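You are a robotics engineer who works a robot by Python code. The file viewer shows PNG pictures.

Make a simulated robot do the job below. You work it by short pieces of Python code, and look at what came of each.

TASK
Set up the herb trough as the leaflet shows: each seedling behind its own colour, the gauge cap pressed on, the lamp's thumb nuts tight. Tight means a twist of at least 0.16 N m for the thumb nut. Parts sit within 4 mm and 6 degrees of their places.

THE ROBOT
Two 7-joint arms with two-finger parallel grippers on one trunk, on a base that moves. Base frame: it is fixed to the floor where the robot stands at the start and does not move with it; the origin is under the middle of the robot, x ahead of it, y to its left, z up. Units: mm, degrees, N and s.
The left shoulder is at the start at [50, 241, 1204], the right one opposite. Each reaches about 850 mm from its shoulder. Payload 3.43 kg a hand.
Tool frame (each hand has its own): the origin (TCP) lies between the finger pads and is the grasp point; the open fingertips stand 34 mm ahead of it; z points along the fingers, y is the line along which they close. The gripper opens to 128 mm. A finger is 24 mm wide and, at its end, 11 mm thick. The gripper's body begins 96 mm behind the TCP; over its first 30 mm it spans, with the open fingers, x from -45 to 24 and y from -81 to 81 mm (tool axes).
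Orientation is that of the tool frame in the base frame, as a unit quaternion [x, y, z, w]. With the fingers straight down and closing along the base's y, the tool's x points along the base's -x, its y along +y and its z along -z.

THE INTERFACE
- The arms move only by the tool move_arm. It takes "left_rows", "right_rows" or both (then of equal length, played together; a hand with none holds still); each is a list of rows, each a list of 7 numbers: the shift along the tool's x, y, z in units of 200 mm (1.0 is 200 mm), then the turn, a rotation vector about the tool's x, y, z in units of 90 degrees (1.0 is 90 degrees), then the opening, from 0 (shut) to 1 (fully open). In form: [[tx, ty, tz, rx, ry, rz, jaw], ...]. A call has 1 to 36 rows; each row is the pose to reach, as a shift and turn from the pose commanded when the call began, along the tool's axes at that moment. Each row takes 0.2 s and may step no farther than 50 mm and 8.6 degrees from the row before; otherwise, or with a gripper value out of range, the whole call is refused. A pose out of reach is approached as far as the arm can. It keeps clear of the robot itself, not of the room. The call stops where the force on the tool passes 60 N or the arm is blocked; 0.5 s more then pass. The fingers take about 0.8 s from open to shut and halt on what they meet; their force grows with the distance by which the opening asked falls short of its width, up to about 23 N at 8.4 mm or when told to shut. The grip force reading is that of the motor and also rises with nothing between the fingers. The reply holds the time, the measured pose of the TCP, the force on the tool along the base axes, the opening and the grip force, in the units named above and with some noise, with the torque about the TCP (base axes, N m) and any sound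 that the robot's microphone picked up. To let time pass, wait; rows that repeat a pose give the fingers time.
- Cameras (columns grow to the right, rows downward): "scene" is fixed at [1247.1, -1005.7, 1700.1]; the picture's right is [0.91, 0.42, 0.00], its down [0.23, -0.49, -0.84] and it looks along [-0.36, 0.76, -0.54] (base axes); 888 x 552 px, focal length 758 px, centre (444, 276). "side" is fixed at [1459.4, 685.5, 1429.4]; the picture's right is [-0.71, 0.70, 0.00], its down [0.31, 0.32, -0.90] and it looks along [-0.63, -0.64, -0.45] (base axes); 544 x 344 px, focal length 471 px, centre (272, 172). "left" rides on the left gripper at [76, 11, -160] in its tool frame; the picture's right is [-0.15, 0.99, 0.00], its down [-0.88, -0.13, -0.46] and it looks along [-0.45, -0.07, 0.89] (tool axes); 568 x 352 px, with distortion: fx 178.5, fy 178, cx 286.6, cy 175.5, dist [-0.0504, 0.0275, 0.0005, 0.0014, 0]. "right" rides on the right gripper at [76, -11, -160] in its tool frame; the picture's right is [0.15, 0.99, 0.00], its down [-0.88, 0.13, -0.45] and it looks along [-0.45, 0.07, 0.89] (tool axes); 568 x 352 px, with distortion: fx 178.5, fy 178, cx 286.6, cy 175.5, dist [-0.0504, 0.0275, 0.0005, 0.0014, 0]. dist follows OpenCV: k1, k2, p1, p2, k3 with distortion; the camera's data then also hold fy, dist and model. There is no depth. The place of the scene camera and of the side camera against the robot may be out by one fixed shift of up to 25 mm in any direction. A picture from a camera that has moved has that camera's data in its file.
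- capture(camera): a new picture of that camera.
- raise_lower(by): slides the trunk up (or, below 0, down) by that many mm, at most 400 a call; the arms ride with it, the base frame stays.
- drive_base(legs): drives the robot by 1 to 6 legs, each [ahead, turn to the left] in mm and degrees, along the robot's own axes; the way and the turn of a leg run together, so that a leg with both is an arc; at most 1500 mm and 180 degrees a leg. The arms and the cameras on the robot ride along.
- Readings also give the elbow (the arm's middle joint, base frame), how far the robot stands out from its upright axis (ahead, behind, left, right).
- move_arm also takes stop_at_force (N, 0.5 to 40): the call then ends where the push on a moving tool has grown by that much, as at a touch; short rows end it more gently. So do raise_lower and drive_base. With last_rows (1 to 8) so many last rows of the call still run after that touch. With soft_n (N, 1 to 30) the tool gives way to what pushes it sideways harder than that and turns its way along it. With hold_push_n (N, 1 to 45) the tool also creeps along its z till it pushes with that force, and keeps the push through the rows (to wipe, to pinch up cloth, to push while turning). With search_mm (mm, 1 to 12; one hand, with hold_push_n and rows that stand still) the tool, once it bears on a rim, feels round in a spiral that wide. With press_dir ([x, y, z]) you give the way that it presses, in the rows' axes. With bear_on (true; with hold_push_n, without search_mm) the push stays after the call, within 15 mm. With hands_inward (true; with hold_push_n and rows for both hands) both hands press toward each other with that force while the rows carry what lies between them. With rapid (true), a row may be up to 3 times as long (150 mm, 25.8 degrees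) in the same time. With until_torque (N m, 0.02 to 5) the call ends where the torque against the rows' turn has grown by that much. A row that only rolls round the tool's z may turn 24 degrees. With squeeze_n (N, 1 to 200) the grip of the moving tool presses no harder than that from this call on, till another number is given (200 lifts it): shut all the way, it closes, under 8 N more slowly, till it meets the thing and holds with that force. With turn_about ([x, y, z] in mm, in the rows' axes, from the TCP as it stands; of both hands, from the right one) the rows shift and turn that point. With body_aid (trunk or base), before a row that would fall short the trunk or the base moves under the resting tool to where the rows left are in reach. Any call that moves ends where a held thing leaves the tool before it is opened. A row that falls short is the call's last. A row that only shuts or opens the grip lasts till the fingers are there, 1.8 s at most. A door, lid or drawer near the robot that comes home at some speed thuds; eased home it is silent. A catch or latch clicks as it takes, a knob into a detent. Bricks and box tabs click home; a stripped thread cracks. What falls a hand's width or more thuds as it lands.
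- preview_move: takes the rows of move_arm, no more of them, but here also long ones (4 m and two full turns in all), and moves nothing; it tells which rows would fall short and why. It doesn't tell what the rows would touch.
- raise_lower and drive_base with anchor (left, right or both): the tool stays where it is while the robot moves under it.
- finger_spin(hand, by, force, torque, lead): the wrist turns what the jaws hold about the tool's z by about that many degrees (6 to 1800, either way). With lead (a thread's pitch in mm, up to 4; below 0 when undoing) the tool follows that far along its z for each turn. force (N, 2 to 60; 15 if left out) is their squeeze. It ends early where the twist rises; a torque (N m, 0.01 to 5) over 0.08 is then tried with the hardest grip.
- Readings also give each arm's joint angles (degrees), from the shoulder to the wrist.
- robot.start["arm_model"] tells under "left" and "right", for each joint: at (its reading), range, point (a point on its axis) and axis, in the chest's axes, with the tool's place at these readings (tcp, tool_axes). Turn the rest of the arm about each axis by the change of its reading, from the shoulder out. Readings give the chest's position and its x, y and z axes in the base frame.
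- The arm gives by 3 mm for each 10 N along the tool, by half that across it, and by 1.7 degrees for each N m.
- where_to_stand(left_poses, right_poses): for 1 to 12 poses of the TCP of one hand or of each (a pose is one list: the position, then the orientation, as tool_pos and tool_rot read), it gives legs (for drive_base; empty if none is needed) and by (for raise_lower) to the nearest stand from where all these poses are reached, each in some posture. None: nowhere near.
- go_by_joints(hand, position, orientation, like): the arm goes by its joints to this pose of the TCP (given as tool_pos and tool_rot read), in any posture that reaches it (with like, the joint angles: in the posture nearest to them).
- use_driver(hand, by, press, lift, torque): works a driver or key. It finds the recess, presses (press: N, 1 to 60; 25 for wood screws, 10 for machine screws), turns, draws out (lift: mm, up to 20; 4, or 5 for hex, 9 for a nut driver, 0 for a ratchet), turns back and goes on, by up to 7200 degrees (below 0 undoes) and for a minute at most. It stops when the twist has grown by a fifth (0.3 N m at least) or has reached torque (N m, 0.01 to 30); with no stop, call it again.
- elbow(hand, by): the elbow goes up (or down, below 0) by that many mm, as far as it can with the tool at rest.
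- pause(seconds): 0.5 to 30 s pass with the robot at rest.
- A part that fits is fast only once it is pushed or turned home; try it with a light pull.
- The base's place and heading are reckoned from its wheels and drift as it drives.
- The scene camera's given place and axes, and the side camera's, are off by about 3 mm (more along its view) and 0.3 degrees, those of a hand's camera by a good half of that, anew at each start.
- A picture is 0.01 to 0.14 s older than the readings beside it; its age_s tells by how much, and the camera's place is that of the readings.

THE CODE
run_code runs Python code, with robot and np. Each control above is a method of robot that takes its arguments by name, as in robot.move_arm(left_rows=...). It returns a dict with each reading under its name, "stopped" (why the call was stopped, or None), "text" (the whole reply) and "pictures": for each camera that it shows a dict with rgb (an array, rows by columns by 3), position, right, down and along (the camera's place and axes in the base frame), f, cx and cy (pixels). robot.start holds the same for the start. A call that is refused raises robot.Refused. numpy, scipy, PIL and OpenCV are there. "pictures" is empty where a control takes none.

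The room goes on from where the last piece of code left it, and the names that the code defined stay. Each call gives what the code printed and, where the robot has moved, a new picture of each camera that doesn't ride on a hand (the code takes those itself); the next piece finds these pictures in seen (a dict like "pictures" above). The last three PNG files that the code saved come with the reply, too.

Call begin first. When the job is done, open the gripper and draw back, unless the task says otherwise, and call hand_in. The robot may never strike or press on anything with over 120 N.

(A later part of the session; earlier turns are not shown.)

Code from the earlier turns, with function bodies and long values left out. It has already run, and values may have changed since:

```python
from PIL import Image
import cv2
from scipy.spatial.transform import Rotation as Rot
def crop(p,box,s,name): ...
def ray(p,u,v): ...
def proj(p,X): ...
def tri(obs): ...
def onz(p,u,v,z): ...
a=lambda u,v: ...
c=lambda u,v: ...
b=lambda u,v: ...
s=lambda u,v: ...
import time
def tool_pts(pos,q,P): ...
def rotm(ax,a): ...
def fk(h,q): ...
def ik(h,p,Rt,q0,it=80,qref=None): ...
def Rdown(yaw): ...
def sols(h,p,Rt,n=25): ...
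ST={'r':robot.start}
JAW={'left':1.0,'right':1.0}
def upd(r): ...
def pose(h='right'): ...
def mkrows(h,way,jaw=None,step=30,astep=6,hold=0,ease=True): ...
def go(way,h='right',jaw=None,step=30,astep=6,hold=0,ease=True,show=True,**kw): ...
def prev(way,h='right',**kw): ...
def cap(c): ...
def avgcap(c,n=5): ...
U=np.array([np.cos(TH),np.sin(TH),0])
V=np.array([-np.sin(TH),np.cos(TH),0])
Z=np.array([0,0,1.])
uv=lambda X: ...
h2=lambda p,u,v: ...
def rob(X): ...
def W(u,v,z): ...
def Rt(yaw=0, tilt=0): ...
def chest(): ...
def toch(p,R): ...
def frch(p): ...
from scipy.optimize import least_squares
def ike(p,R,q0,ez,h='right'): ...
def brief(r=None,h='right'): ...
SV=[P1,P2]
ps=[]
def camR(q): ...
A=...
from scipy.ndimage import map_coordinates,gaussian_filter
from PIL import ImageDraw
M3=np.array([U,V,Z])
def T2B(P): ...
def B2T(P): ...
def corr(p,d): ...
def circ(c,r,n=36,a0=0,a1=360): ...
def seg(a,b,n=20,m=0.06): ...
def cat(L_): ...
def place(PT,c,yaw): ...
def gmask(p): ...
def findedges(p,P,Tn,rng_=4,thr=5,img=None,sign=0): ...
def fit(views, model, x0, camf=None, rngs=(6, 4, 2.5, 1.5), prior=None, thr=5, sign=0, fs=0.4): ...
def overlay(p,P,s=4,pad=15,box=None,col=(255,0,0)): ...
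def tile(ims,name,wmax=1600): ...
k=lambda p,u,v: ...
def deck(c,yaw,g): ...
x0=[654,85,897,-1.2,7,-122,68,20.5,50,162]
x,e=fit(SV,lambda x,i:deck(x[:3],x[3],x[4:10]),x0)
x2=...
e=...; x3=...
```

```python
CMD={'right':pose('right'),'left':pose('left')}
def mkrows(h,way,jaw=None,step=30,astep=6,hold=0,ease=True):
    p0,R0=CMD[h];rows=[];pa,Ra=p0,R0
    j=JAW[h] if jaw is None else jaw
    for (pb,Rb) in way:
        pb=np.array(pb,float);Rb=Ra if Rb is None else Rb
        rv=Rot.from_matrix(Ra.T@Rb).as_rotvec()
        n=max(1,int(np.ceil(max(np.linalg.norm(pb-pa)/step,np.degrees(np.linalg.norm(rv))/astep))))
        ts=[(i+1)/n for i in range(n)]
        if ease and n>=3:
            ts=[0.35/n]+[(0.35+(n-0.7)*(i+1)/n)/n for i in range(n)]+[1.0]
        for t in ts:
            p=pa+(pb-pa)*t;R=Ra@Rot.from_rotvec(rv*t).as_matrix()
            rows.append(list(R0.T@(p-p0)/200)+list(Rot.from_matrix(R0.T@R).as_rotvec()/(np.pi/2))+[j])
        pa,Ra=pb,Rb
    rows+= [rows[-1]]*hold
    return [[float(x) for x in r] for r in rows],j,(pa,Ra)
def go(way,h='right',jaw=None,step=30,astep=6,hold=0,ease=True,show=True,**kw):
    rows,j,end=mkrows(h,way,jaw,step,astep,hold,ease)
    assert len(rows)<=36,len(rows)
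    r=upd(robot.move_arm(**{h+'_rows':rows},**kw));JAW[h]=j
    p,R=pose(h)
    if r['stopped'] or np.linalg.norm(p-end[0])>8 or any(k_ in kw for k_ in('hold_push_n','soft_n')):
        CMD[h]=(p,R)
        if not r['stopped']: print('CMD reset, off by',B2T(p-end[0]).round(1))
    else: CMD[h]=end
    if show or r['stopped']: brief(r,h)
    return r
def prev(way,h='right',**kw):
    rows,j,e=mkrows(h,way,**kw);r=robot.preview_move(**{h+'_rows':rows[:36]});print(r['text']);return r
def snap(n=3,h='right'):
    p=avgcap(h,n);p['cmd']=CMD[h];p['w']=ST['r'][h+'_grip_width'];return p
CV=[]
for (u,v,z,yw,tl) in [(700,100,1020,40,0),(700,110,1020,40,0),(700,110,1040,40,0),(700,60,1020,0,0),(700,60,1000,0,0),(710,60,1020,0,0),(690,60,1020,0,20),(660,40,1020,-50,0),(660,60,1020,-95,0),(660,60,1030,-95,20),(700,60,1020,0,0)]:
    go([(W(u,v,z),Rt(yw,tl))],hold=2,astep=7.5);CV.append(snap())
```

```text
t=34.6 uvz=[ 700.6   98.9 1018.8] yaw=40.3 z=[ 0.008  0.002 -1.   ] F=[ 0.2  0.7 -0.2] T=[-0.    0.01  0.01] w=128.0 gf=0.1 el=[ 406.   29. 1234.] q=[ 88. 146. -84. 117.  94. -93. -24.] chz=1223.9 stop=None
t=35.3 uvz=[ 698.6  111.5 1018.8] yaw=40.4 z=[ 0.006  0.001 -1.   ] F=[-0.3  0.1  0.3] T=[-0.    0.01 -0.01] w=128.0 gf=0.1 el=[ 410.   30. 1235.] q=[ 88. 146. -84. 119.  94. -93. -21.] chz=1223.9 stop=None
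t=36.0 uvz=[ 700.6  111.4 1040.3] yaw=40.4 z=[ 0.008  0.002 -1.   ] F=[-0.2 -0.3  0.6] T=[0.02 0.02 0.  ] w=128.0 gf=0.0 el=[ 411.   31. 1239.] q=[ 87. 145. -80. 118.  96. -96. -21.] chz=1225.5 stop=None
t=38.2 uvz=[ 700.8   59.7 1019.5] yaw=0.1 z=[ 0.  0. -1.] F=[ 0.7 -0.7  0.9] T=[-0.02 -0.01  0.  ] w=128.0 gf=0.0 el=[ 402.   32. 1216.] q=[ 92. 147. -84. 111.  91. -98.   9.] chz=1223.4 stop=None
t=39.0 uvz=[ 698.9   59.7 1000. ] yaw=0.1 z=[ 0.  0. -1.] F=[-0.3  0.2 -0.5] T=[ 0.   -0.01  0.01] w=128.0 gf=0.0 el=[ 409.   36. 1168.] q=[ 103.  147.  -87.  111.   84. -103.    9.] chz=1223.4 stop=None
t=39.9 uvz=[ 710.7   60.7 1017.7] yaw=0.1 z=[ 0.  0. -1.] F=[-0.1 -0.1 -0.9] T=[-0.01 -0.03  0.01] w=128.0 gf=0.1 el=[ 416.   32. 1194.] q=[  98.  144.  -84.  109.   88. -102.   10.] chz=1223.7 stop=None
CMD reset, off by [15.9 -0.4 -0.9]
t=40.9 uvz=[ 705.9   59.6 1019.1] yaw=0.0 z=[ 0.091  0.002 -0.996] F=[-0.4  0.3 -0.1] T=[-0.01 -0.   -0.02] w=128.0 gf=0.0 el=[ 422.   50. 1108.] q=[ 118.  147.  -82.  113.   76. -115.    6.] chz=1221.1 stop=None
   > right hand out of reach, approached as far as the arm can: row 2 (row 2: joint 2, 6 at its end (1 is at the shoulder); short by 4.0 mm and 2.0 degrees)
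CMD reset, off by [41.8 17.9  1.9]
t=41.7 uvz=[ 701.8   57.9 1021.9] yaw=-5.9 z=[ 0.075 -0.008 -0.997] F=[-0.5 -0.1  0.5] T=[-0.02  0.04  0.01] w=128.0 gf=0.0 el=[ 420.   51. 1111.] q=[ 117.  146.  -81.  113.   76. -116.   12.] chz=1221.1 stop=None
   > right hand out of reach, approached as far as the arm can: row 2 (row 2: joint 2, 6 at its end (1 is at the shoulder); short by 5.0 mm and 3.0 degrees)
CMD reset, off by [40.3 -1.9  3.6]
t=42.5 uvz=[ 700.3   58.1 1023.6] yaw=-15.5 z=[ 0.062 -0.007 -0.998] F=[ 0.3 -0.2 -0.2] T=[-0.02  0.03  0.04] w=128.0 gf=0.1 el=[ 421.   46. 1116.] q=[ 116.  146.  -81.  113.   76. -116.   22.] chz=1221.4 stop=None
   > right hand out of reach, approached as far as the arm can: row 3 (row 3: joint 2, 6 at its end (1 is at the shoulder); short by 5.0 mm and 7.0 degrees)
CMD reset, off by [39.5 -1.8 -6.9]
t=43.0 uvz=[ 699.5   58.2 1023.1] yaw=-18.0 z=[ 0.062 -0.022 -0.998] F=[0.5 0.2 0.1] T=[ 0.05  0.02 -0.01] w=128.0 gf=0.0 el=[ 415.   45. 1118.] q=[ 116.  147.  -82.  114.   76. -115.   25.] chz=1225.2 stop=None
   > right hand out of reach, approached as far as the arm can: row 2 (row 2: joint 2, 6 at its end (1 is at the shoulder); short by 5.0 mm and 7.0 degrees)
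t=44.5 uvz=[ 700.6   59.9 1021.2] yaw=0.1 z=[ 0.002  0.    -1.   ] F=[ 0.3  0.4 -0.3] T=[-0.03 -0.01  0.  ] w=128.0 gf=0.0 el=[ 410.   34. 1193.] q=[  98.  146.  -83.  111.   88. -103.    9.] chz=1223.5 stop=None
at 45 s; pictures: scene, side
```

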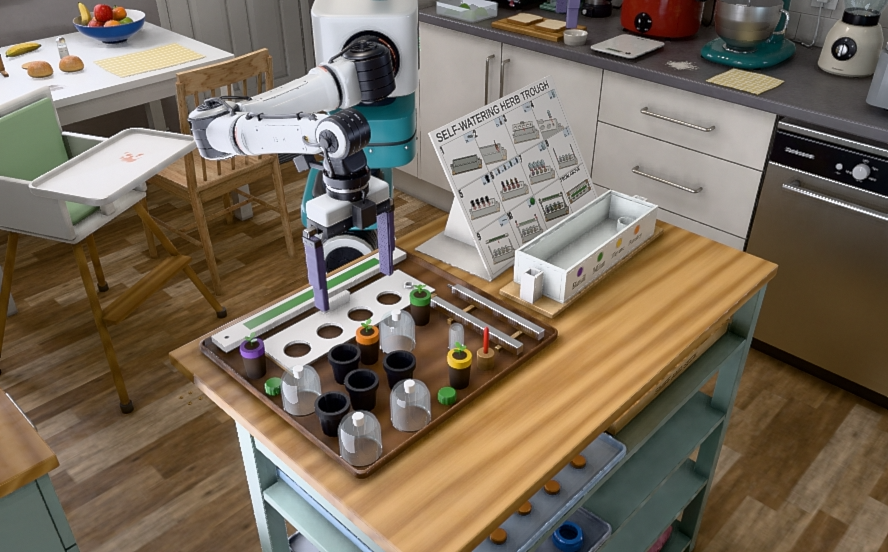

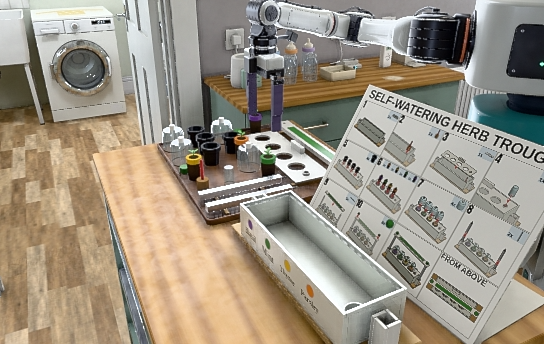

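```python
AV=SV+CV;n=len(AV)
g0=x2[:10].copy()
# per view pose from deck (fixed model), scale fixed with pitch 68
def pnp(p,modelPT,d0=np.zeros(6),rngs=(4,2.5,1.5)):
    d,e=fit([p],lambda x,i:modelPT,d0,camf=lambda x,i:corr(p,x),prior=[20,20,20,3,3,3],rngs=rngs);return d,e[0]
PT=deck(g0[:3],g0[3],g0[4:10])
t0=time.time()
for i,p in enumerate(AV):
    d,e=pnp(p,PT,x2[10:16]);q=corr(p,d);p['d']=d
    # world displacement of the point 200mm ahead along tool z
    tp,tR=p['tool'];X=tp+tR[:,2]*110
    Xc=camR(p).T@(X-p['position']);X2=q['position']+camR(q)@Xc
    s_=f"{i} d={d.round(2)} e={e} shift={B2T(X2-X).round(2)}"
    if 'cmd' in p: s_+=f" read-cmd={B2T(tp-p['cmd'][0]).round(1)} camrel={(p['cmd'][1].T@(p['position']-p['cmd'][0])).round(1)} visrel={(p['cmd'][1].T@(q['position']-p['cmd'][0])).round(1)} rel_read={(tR.T@(p['position']-tp)).round(1)}"
    print(s_)
print(time.time()-t0)
```

```text
0 d=[-0.03 -2.93 -2.32 -0.28 -0.01  0.28] e=(190, 0.13) shift=[-2.37 -0.16  1.07]
1 d=[ 2.23  0.2  -0.6   0.33 -0.46  0.05] e=(230, 0.12) shift=[-1.63 -0.18  0.2 ]
2 d=[ 0.78 -0.48 -1.14  0.07 -0.24  0.03] e=(230, 0.1) shift=[-1.22 -0.56  0.71]
3 d=[-2.33  0.02  0.41  0.2   0.24  0.37] e=(186, 0.11) shift=[-0.97  0.63 -0.63]
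4 d=[ 4.44 -0.05 -2.25  0.03 -0.84 -0.19] e=(160, 0.15) shift=[-0.49 -1.15  1.95]
5 d=[ 1.5   0.72  0.06  0.27 -0.04  0.24] e=(195, 0.09) shift=[-1.61  0.56 -0.09] read-cmd=[ 0.6 -1.1 -1.2] camrel=[  76.5  -12.8 -157.6] visrel=[  76.1  -11.2 -157.9] rel_read=[  75.2  -11.8 -159.3]
6 d=[ 2.57 -0.66  0.62  0.03 -0.28  0.2 ] e=(197, 0.09) shift=[-1.35  0.63 -0.89] read-cmd=[-1.4  1.5 -1.2] camrel=[  76.7  -11.7 -159.5] visrel=[  77.4   -9.2 -158.6] rel_read=[  75.9  -13.8 -161.1]
7 d=[ 1.01 -0.14  0.12  0.21 -0.08  0.22] e=(200, 0.11) shift=[-1.33 -0.27 -0.45] read-cmd=[0.6 1.4 0.3] camrel=[  75.6  -11.7 -159.2] visrel=[  75.9  -10.7 -159. ] rel_read=[  75.9  -12.5 -159.4]
8 d=[ 1.18 -1.7   0.04  0.14 -0.18  0.16] e=(230, 0.11) shift=[-2.22  0.17 -1.02] read-cmd=[ 0.8 -0.3 -0.5] camrel=[  75.8  -10.8 -159.2] visrel=[  77.5   -9.9 -158.4] rel_read=[  76.6  -10.4 -159.7]
9 d=[ 0.83 -1.46 -1.05  0.15 -0.27  0.11] e=(226, 0.11) shift=[-2.37 -0.7   0.07] read-cmd=[-1.1 -0.3  0. ] camrel=[  75.6   -9.7 -158.5] visrel=[  77.5   -9.1 -158.8] rel_read=[  74.5   -9.3 -158.5]
10 d=[ 0.67 -1.88 -0.01  0.24 -0.04  0.16] e=(230, 0.12) shift=[-2.9   0.16 -1.16] read-cmd=[ 0.7  0.7 -2.3] camrel=[  74.7   -9.8 -158.4] visrel=[  76.5   -9.4 -157.6] rel_read=[  75.4  -10.5 -160.7]
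11 d=[ 0.67 -1.71 -0.91  0.2  -0.14  0.15] e=(230, 0.14) shift=[-2.83 -0.26 -0.53] read-cmd=[-0. -0.  0.] camrel=[  74.9   -9.1 -160. ] visrel=[  77.    -8.7 -160. ] rel_read=[  74.9   -9.1 -160. ]
12 d=[ 1.7  -1.53  0.15  0.07 -0.14  0.15] e=(230, 0.13) shift=[-1.61  1.11 -1.05] read-cmd=[-0. -0.  0.] camrel=[  75.7  -11.5 -160.2] visrel=[  77.2  -10.  -159.3] rel_read=[  75.7  -11.5 -160.2]
13 d=[ 0.72 -1.78  1.27  0.22 -0.11  0.12] e=(225, 0.11) shift=[-1.88  0.52 -2.36] read-cmd=[0. 0. 0.] camrel=[  76.7  -11.1 -160.5] visrel=[  77.8  -10.5 -158.5] rel_read=[  76.7  -11.1 -160.5]
14 d=[ 1.81 -2.12 -0.44  0.09 -0.15  0.19] e=(225, 0.12) shift=[-2.22  1.61 -0.85] read-cmd=[0. 0. 0.] camrel=[  75.2  -12.1 -160.5] visrel=[  77.6  -10.6 -159.9] rel_read=[  75.2  -12.1 -160.5]
15 d=[ 0.77 -2.05  0.46  0.32 -0.01  0.17] e=(230, 0.12) shift=[-3.24  0.4  -1.73] read-cmd=[ 0.6 -0.1  1.2] camrel=[  73.8  -10.1 -162.1] visrel=[  75.5   -9.6 -160.8] rel_read=[  74.    -9.9 -161. ]
2.8186042308807373
at 45 s; pictures: none, as the robot has not moved
```

```python
Rc0=np.array([[0.1465,0.9892,0],[-0.8805,0.130,-0.4557],[-0.4503,0.067,0.8904]]).T
Rc0=Rot.from_matrix(Rc0).as_matrix();tc0=np.array([76,-11,-160.])
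def mkcam(p,tp,tR,he):
    q=dict(p);R=tR@Rc0@Rot.from_rotvec(np.radians(he[3:])).as_matrix()
    q['position']=tp+tR@(tc0+he[:3]);q['right'],q['down'],q['along']=R.T;q['tp']=tp;q['tR']=tR;return q
def toolfromcam(p):
    tR=Rot.from_matrix(camR(p)@Rc0.T).as_matrix();return p['position']-tR@np.array([75.3,-11,-159.9]),tR
def mix(ps,w):
    return np.average([a_[0] for a_ in ps],0,w),Rot.from_matrix([a_[1] for a_ in ps]).mean(w).as_matrix()
good=[0,1,2,3,4,5,6,7,8,9,10,15]
for nm,src in [('tool',lambda p:p['tool']),('cam',toolfromcam),('cmd',lambda p:p.get('cmd',p['tool'])),('tool+cam',lambda p:mix([p['tool'],toolfromcam(p)],[1,1])),('all',lambda p:mix([p['tool'],toolfromcam(p),p.get('cmd',p['tool'])],[1,1,2]))]:
    vs=[AV[i] for i in good];ts=[src(p) for p in vs]
    x,e=fit(vs,lambda x,i:deck(x[:3],x[3],x[4:10]),np.r_[g0,np.zeros(6)],camf=lambda x,i:mkcam(vs[i],*ts[i],x[10:16]),prior=[1e3]*6+[0.05]+[1e3]*3+[2,2,1,.4,.4,.4],rngs=(4,2.5,2.1))
    print(nm,x.round(2),[a_[1] for a_ in e])
```

```text
tool [ 651.89   83.15  901.14   -1.33    7.78 -120.64   68.16   22.4    50.57  161.55    4.89    0.41   -2.83   -0.55   -0.18   -0.09] [0.64, 0.34, 0.12, 0.21, 0.38, 0.22, 0.64, 0.41, 0.84, 0.53, 0.25, 0.23]
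cam [ 653.41   83.21  949.8    -1.21    7.91 -120.82   68.06   22.38   50.44  161.37    1.08   -0.91  -50.89   -0.15    0.07   -0.07] [0.33, 0.19, 0.5, 0.41, 0.21, 0.28, 0.33, 0.14, 0.1, 0.27, 0.31, 0.58]
cmd [ 651.62   82.81  899.1    -1.3     7.82 -121.26   68.35   22.47   50.65  161.84    5.39   -1.35   -0.82   -0.68    0.05   -0.14] [0.47, 0.3, 0.17, 0.24, 0.61, 0.52, 0.22, 0.4, 0.59, 0.36, 0.28, 0.24]
tool+cam [ 652.64   83.26  899.23   -1.31    7.86 -120.66   68.12   22.4    50.49  161.32    2.92    0.33   -0.65   -0.33   -0.14   -0.09] [0.25, 0.24, 0.32, 0.26, 0.2, 0.23, 0.31, 0.17, 0.41, 0.26, 0.28, 0.42]
all [ 652.1    82.99  898.29   -1.3     7.82 -120.98   68.25   22.46   50.61  161.63    4.23   -0.56    0.06   -0.51   -0.04   -0.13] [0.35, 0.29, 0.2, 0.27, 0.39, 0.22, 0.18, 0.25, 0.51, 0.13, 0.22, 0.17]
at 45 s; pictures: none, as the robot has not moved
```

```python
def fit(views,model,x0,camf=None,rngs=(6,4,2.5,1.5),prior=None,thr=5,sign=0,fs=0.4,xp=None,sig=0.4,extra=None):
    x=np.array(x0,float);x00=x.copy() if xp is None else np.array(xp,float)
    cf=camf or (lambda x,i:views[i])
    for v_ in views:
        gmask(v_)
        if 'g' not in v_: v_['g']=gaussian_filter(v_['rgb'].astype(float),(0.6,0.6,0))
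    for rg in rngs:
        E=[findedges(cf(x,i),*model(x,i),rng_=rg,thr=thr,sign=sign) for i in range(len(views))]
        f_=max(fs,rg/4)
        def raw(x): return [(((proj(cf(x,i),T2B(model(x,i)[0]))-e[0])*e[1]).sum(1))[e[2]] for i,e in enumerate(E)]
        def res(x):
            r=np.concatenate(raw(x));o=[np.sign(r)*f_*np.sqrt(np.log1p((r/f_)**2))/sig]
            if prior is not None: o.append((x-x00)/np.array(prior))
            if extra: o.append(extra(x))
            return np.concatenate(o)
        x=least_squares(res,x,max_nfev=15,x_scale='jac').x
    return x,[(len(o),round(float(np.median(np.abs(o))),2) if len(o) else None) for o in raw(x)]
FV=[]
go([(W(720,100,1030),Rt(0))])
for j in (0.5,0.2,0.0,1.0):
    go([CMD['right']],jaw=j,hold=4);FV.append(snap(4))
def fingers(w,tip=34,hx=12):
    L_=[]
    for s_ in(-1,1):
        y=s_*w/2
        L_+=[seg([hx,y,-40],[hx,y,tip],16),seg([-hx,y,-10],[-hx,y,tip],12),seg([-hx,y,tip],[hx,y,tip],6,.2),seg([hx,y,tip],[hx,y+s_*11,tip],4,.2),seg([hx,y+s_*11,10],[hx,y+s_*11,tip],5,.2)]
    return cat(L_)
def tcam(p,he): return mkcam(p,np.zeros(3),M3.T,he)   # so that "table" coords = tool coords
tile([overlay(tcam(p,np.zeros(6)),fingers(p['w'])[0],7,pad=8) for p in FV],'a.png')
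```

```text
t=45.4 uvz=[ 720.6   98.6 1030.1] yaw=0.2 z=[ 0.001 -0.004 -1.   ] F=[-0.6 -0.7 -0.6] T=[0.01 0.   0.  ] w=128.0 gf=0.2 el=[ 430.   29. 1213.] q=[  93.  141.  -81.  114.   92. -100.   18.] chz=1219.9 stop=None
t=47.3 uvz=[ 719.3   99.2 1030.6] yaw=0.2 z=[ 0.    -0.002 -1.   ] F=[-0.8  0.2 -0.4] T=[ 0.    0.   -0.02] w=64.0 gf=0.1 el=[ 434.   25. 1212.] q=[  93.  141.  -82.  114.   92. -100.   18.] chz=1220.4 stop=None
t=48.9 uvz=[ 719.3   99.2 1030.6] yaw=0.2 z=[ 0.    -0.002 -1.   ] F=[ 1.  -0.5  0.2] T=[-0.02  0.03  0.02] w=26.1 gf=0.0 el=[ 434.   25. 1212.] q=[  93.  141.  -82.  114.   92. -100.   18.] chz=1220.4 stop=None
t=50.5 uvz=[ 719.3   99.2 1030.6] yaw=0.2 z=[ 0.    -0.002 -1.   ] F=[ 0.  -0.1 -0.2] T=[-0.    0.01  0.02] w=0.1 gf=17.8 el=[ 434.   25. 1212.] q=[  93.  141.  -82.  114.   92. -100.   18.] chz=1220.4 stop=None
t=52.9 uvz=[ 719.3   99.3 1030.6] yaw=0.2 z=[ 0.    -0.002 -1.   ] F=[ 0.8 -1.1  0.7] T=[ 0.02  0.02 -0.01] w=128.2 gf=0.0 el=[ 434.   25. 1212.] q=[  93.  141.  -82.  114.   92. -100.   18.] chz=1220.4 stop=None
at 53 s; pictures: scene, side, a.png
```

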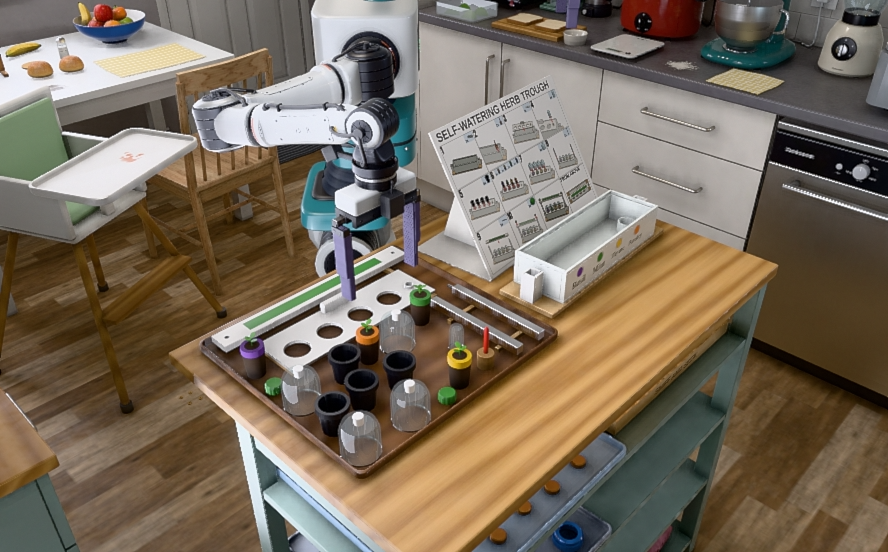

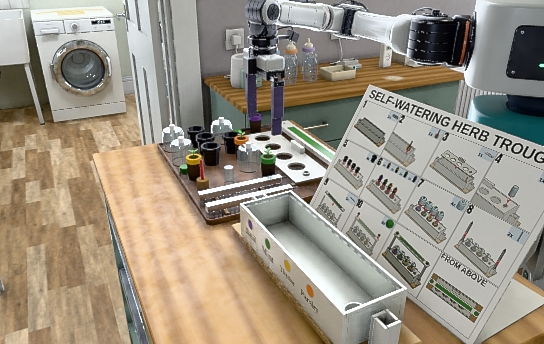

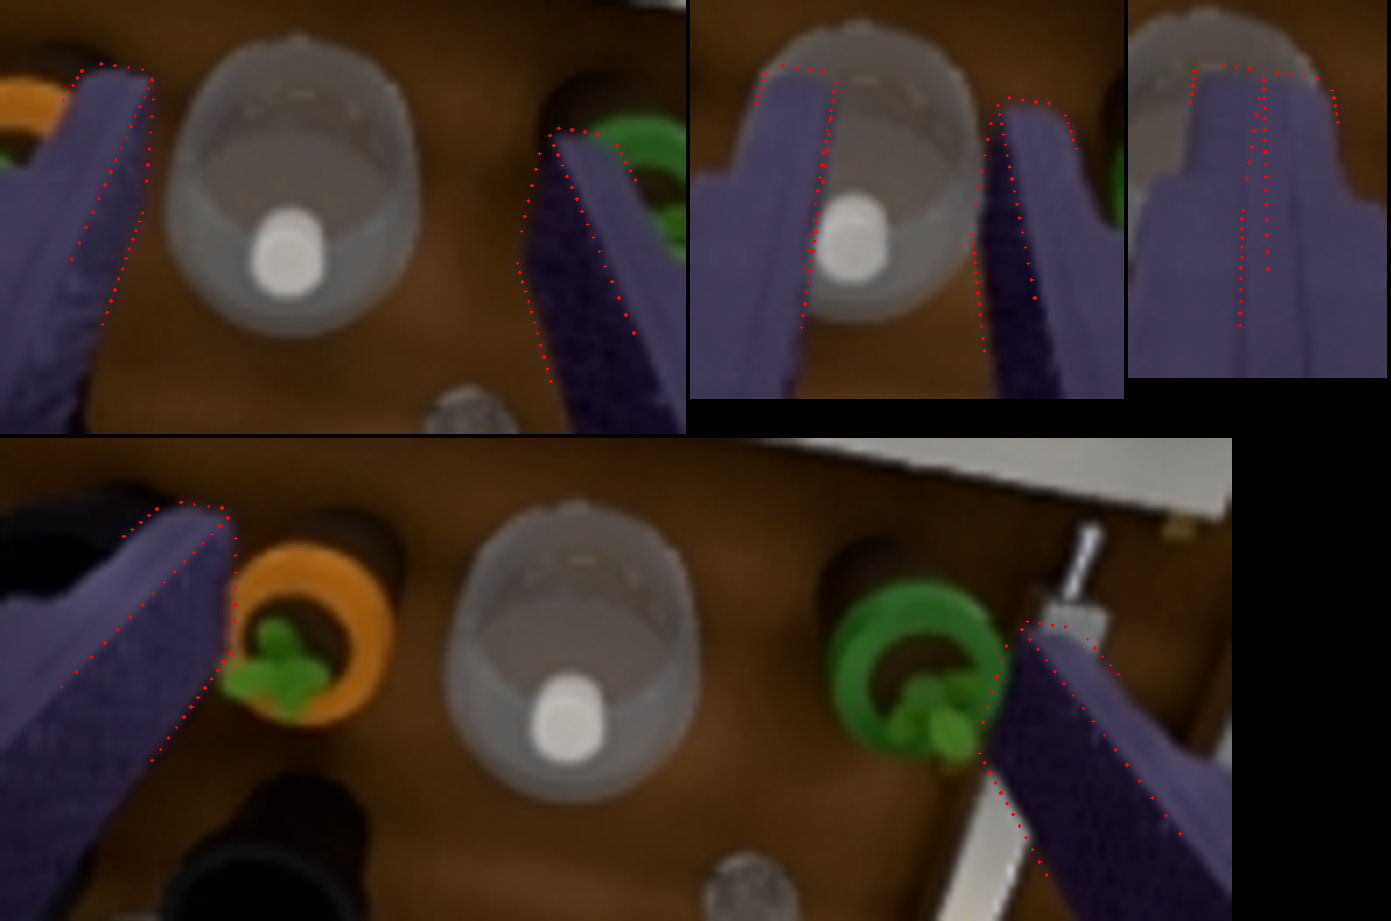

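```python
def fing2(w,tip=34,hx=12,dw=0):
    L_=[]
    for s_ in(-1,1):
        y=s_*(w/2+dw)
        L_+=[seg([-hx,y,-20],[-hx,y,tip],14),seg([-hx,y,tip],[hx,y,tip],6,.2),seg([hx,y,tip],[hx,y+s_*11,tip],5,.25),seg([hx,y+s_*11,10],[hx,y+s_*11,tip],5,.2)]
    return cat(L_)
vs=[AV[i] for i in good];ts=[mix([p['tool'],toolfromcam(p),p.get('cmd',p['tool'])],[1,1,1.5]) for p in vs]
fv=[dict(p,mask=np.ones((352,568),np.uint8)) for p in (FV[0],FV[3],AV[2],AV[3],AV[5])]
for p in fv: p.setdefault('w',128)
nv=len(vs)
def dev(t,d): return t[0]+T2B(d[:3]),Rot.from_rotvec(np.radians(T2B(d[3:]))).as_matrix()@t[1]
def cf(x,i): return mkcam(vs[i],*dev(ts[i],x[19+6*i:25+6*i]),x[10:16]) if i<nv else tcam(fv[i-nv],x[10:16])
def md(x,i): return deck(x[:3],x[3],x[4:10]) if i<nv else fing2(fv[i-nv]['w'],x[16],x[17],x[18])
x0=np.r_[g0,np.zeros(6),34,12,0,np.zeros(6*nv)];x0[6]=68;x0[2]=899
t0=time.time()
xb,e=fit(vs+fv,md,x0,camf=cf,prior=[1e3]*6+[0.03]+[1e3]*3+[1.5,1.5,1.5,.3,.3,.3]+[.3,.5,.4]+[.5,.5,.5,.07,.07,.07]*nv,rngs=(3,1.5),sig=0.6)
print(xb[:19].round(2),e,time.time()-t0);print(xb[19:].reshape(-1,6).round(2))
for i,p in enumerate(vs):
    if 'cmd' in p:
        t=dev(ts[i],xb[19+6*i:25+6*i]);print('true-cmd',B2T(t[0]-p['cmd'][0]).round(1),np.degrees(B2T(Rot.from_matrix(t[1]@p['cmd'][1].T).as_rotvec())).round(2),'true-read',B2T(t[0]-p['tool'][0]).round(1),np.degrees(B2T(Rot.from_matrix(t[1]@p['tool'][1].T).as_rotvec())).round(2),'true-cam',B2T(t[0]-toolfromcam(p)[0]).round(1))
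```

```text
[ 652.78   82.98  898.44   -1.23    7.87 -120.44   68.     22.4    50.41  161.01    0.08   -0.44    0.84    0.12    0.05   -0.15   33.97   11.44    0.52] [(190, 0.16), (230, 0.12), (230, 0.11), (186, 0.12), (160, 0.17), (195, 0.09), (197, 0.1), (201, 0.12), (230, 0.1), (226, 0.09), (230, 0.09), (230, 0.1), (58, 0.17), (58, 0.22), (56, 0.2), (59, 0.33), (60, 0.17)] 29.930445671081543
[[ 0.39 -0.35  0.4  -0.02 -0.01 -0.04]
 [ 0.58  0.35 -0.13 -0.01 -0.04 -0.09]
 [ 0.36 -0.13  1.17 -0.01 -0.01 -0.02]
 [ 0.36 -0.2  -0.62  0.01 -0.04  0.01]
 [-0.44  0.33 -0.    0.01  0.01 -0.06]
 [ 0.17 -0.13 -0.2  -0.01 -0.01  0.04]
 [ 0.07 -0.22 -0.02 -0.01 -0.01  0.06]
 [ 0.33 -0.4  -0.05 -0.02 -0.02  0.08]
 [-0.86  0.07 -0.41  0.01  0.03 -0.03]
 [-0.23  0.22  0.   -0.    0.01  0.02]
 [-0.39  0.2  -0.5   0.01  0.01  0.01]
 [-0.34  0.26  0.37  0.03  0.02  0.01]]
true-cmd [ 0.6 -1.  -1.1] [ 0.01 -0.24  0.2 ] true-read [-0.   0.1  0.1] [-0.11  0.22 -0.06] true-cam [-0.3  1.   0.9]
true-cmd [-0.4 -0.1 -0.4] [-0.   -0.19  0.3 ] true-read [ 1.  -1.7  0.8] [-0.07  0.17 -0.08] true-cam [-0.1  1.  -0.2]
true-cmd [ 0.7 -0.1 -0.1] [ 0.02 -0.25  0.32] true-read [ 0.2 -1.5 -0.4] [-0.1   0.2  -0.06] true-cam [-0.1  0.3  0.3]
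true-cmd [-0.8  0.  -0.8] [ 0.    0.05 -0.01] true-read [-1.6  0.4 -0.3] [ 0.    0.05 -0.06] true-cam [-0.1 -0.1 -0. ]
true-cmd [-0.6  0.6 -0.4] [0.   0.01 0.07] true-read [ 0.5  0.9 -0.4] [0.   0.01 0.01] true-cam [-0.3 -1.   1. ]
true-cmd [ 0.   0.6 -1.6] [-0.03 -0.02  0.04] true-read [-0.7 -0.1  0.7] [-0.03 -0.02 -0.02] true-cam [-0.8 -0.2 -0.1]
true-cmd [0.3 0.4 1.3] [-0.01 -0.01  0.03] true-read [-0.3  0.5  0.1] [-0.03  0.1  -0.02] true-cam [-1.3 -0.1 -0.8]
at 53 s; pictures: none, as the robot has not moved
```

```python
HE=xb[10:16].copy()
def best(p):
    c=toolfromcam(p);L_=[p['tool'],c]
    if 'cmd' in p and np.linalg.norm(p['cmd'][0]-p['tool'][0])<3.5:
        return mix(L_+[p['cmd']],[1,1.2,1.4])[0],mix(L_+[p['cmd']],[1,1,.6])[1]
    return mix(L_,[1,1.2])
def snap(n=3,h='right'):
    p=avgcap(h,n);p['cmd']=CMD[h];p['w']=ST['r'][h+'_grip_width']
    q=mkcam(p,*best(p),HE);q['raw']=p;return q
def show(p,name='a.png',box=(0,0,568,260),s=2.7): crop(p,box,s,name)
class Stop(Exception): pass
_go=go
def go(way,strict=True,**kw):
    r=_go(way,**kw)
    if strict and ('out of reach' in r['text'] or (r['stopped'] and 'stop_at_force' not in kw and 'until_torque' not in kw and 'hold_push_n' not in kw)): raise Stop('fell short or stopped')
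    return r
go([(W(800,130,1060),Rt(0)),(W(900,190,1050),Rt(0))],hold=1);TV=[snap()];show(TV[-1],'a.png')
go([(W(850,300,1070),Rt(20))],hold=1);TV.append(snap());show(TV[-1],'b.png')
prev([(W(840,685,1070),Rt(60))])
```

```text
t=55.7 uvz=[ 900.5  188.7 1050.1] yaw=0.2 z=[ 0.    -0.002 -1.   ] F=[ 0.4  0.5 -0.3] T=[-0.03  0.01  0.02] w=128.2 gf=0.0 el=[ 618.   84. 1244.] q=[ 78. 104. -70.  83.  92. -98.  25.] chz=1224.7 stop=None
t=57.6 uvz=[ 849.2  301.4 1069.3] yaw=19.9 z=[ 0.003 -0.001 -1.   ] F=[ 0.2 -0.4 -0.3] T=[ 0.01 -0.01 -0.02] w=128.2 gf=0.0 el=[ 639.   96. 1240.] q=[  80.  100.  -66.  102.   95. -103.   28.] chz=1222.8 stop=None
every row is in reach
at 58 s; pictures: scene, side, a.png, b.png
```

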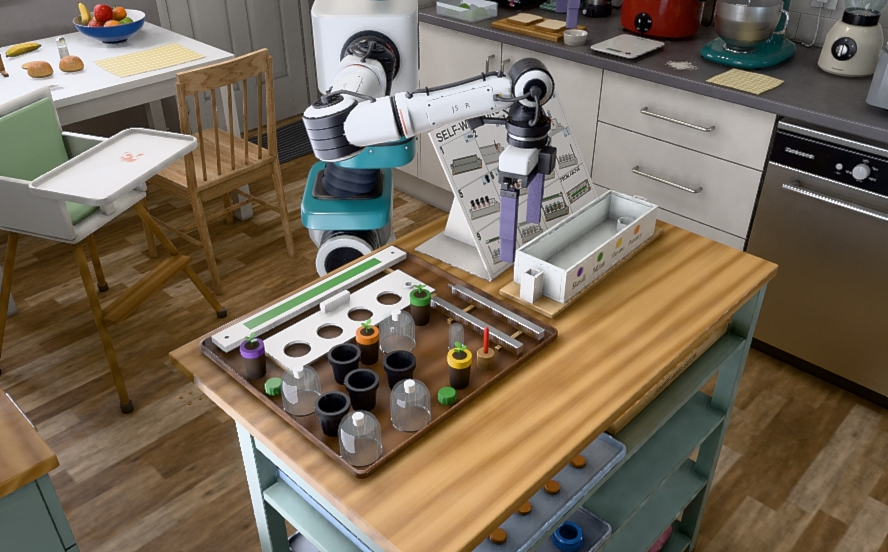

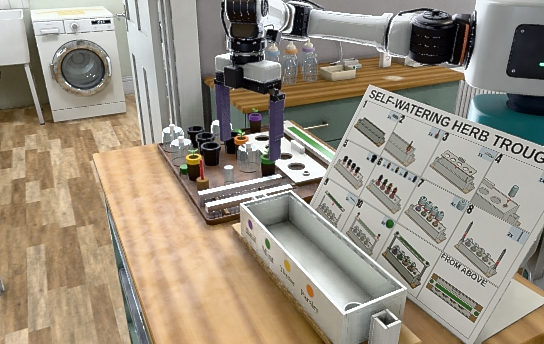

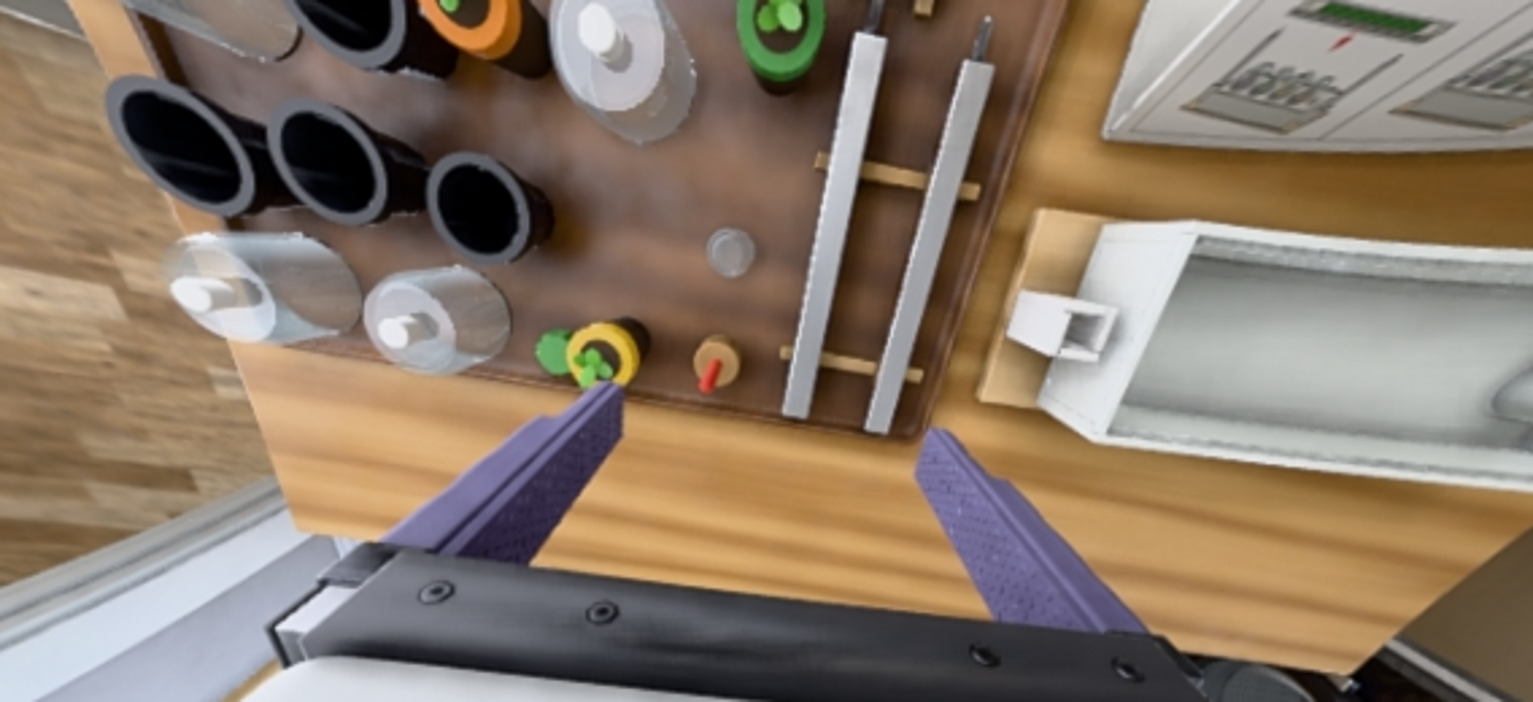

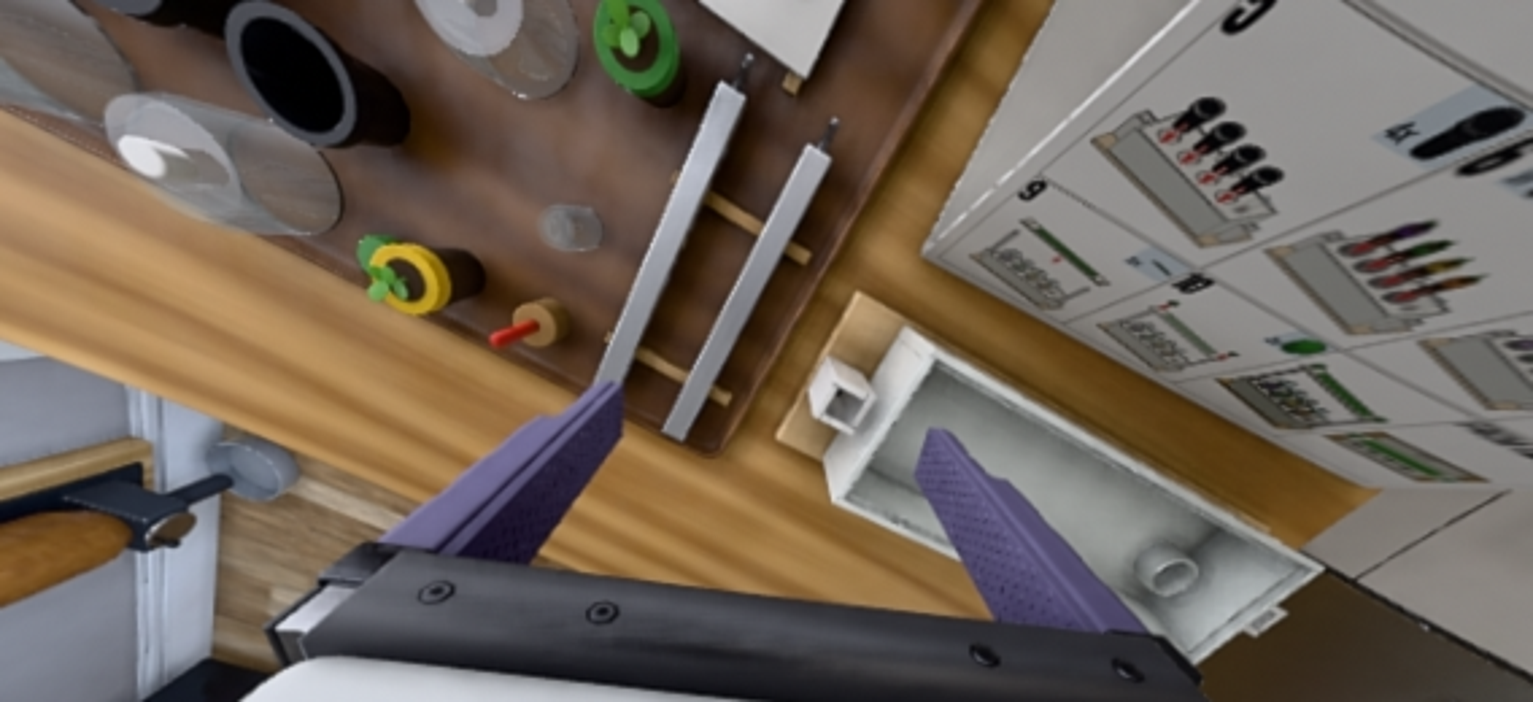

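```python
go([(W(860,470,1060),Rt(20))],hold=1)
r=upd(robot.elbow(hand='right',by=100));brief(r)
TV.append(snap());show(TV[-1],'a.png')
```

```text
t=59.6 uvz=[ 858.5  470.  1062.6] yaw=19.8 z=[ 0.004 -0.005 -1.   ] F=[-0.2  0.4  0.9] T=[-0.02  0.03  0.01] w=128.2 gf=0.1 el=[ 729.  212. 1212.] q=[  80.   72.  -63.   95.   88. -107.   47.] chz=1222.8 stop=None
t=61.8 uvz=[ 858.4  469.8 1062.4] yaw=19.9 z=[ 0.003 -0.003 -1.   ] F=[-0.5  0.7  0.2] T=[ 0.04 -0.01  0.03] w=128.2 gf=0.0 el=[ 714.  208. 1308.] q=[ 139.   68. -138.   95.  106.  -87.   45.] chz=1222.3 stop=None
at 62 s; pictures: scene, side, a.png
```

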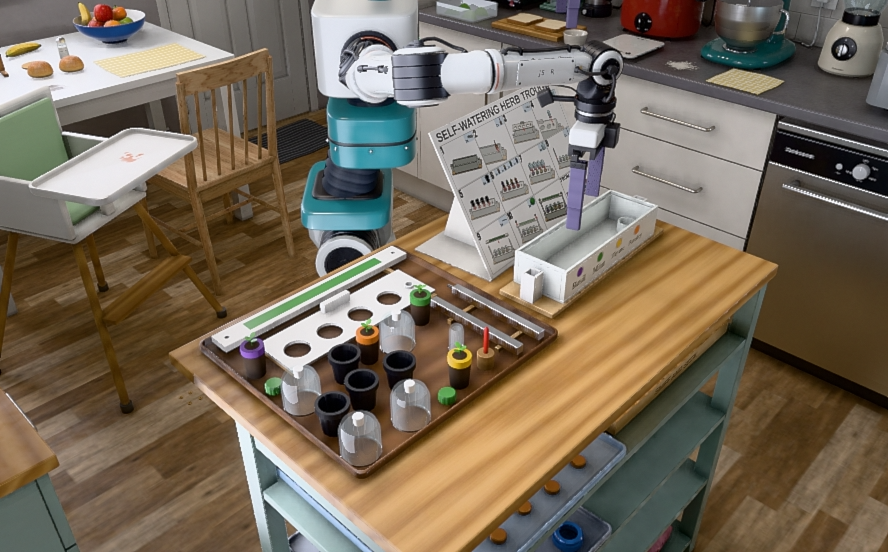

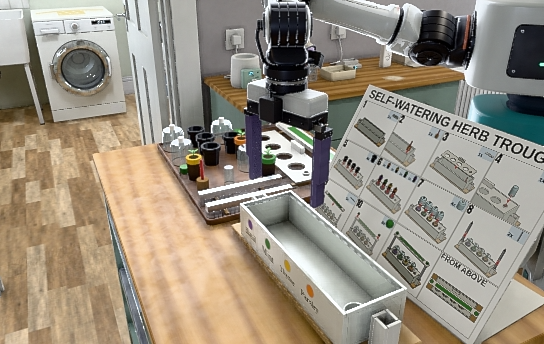

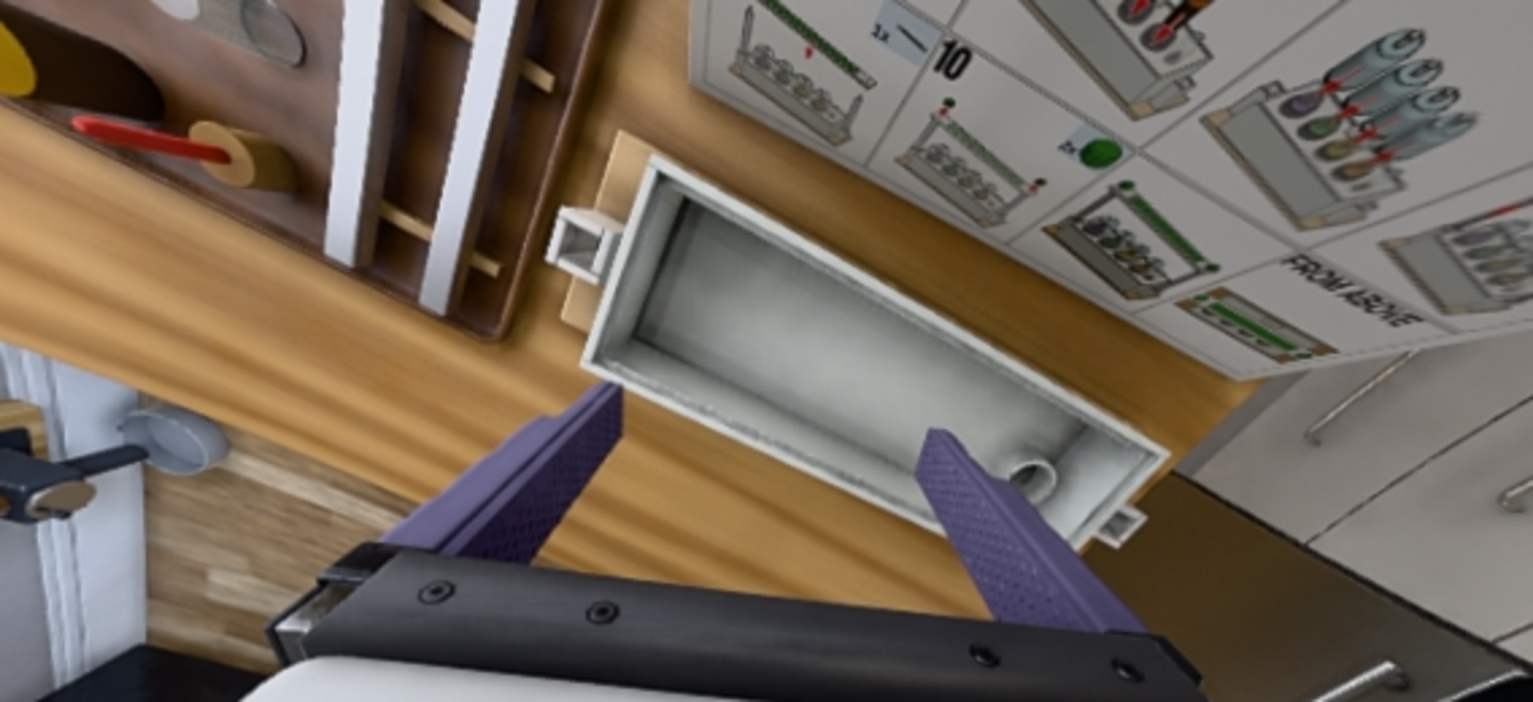

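```python
def chk():
    e=uv(ST['r']['right_elbow'])
    if e[1]>260 and e[2]<1260: raise Stop('elbow low')
go([(W(870,570,1040),Rt(0))],hold=1);chk();TV.append(snap());show(TV[-1],'a.png')
go([(W(870,670,1030),Rt(0))],hold=1);chk();TV.append(snap());show(TV[-1],'b.png')
go([(W(835,700,1030),Rt(90))],hold=1);chk();TV.append(snap());show(TV[-1],'c.png')
```

```text
t=63.3 uvz=[ 869.2  570.8 1042.7] yaw=-0.1 z=[ 0.003 -0.006 -1.   ] F=[-0.3 -0.5 -0.3] T=[-0.02 -0.01 -0.01] w=128.2 gf=0.0 el=[ 743.  299. 1311.] q=[ 118.   53. -123.   82.  108.  -83.   68.] chz=1223.3 stop=None
t=65.0 uvz=[ 867.5  670.4 1029.8] yaw=0.1 z=[ 0.003 -0.004 -1.   ] F=[-0.1  1.1 -1. ] T=[-0.   -0.02 -0.03] w=128.2 gf=0.0 el=[ 738.  402. 1300.] q=[ 109.   35. -118.   63.  111.  -82.   68.] chz=1223.3 stop=None
t=68.7 uvz=[ 835.5  698.8 1032.3] yaw=90.2 z=[ 0.001  0.004 -1.   ] F=[-0.9  0.4  1. ] T=[ 0.02 -0.03 -0.01] w=128.2 gf=0.0 el=[ 738.  413. 1291.] q=[ 106.   33. -111.   66.  107.  -85.  -15.] chz=1223.9 stop=None
at 69 s; pictures: scene, side, a.png, b.png, c.png
```

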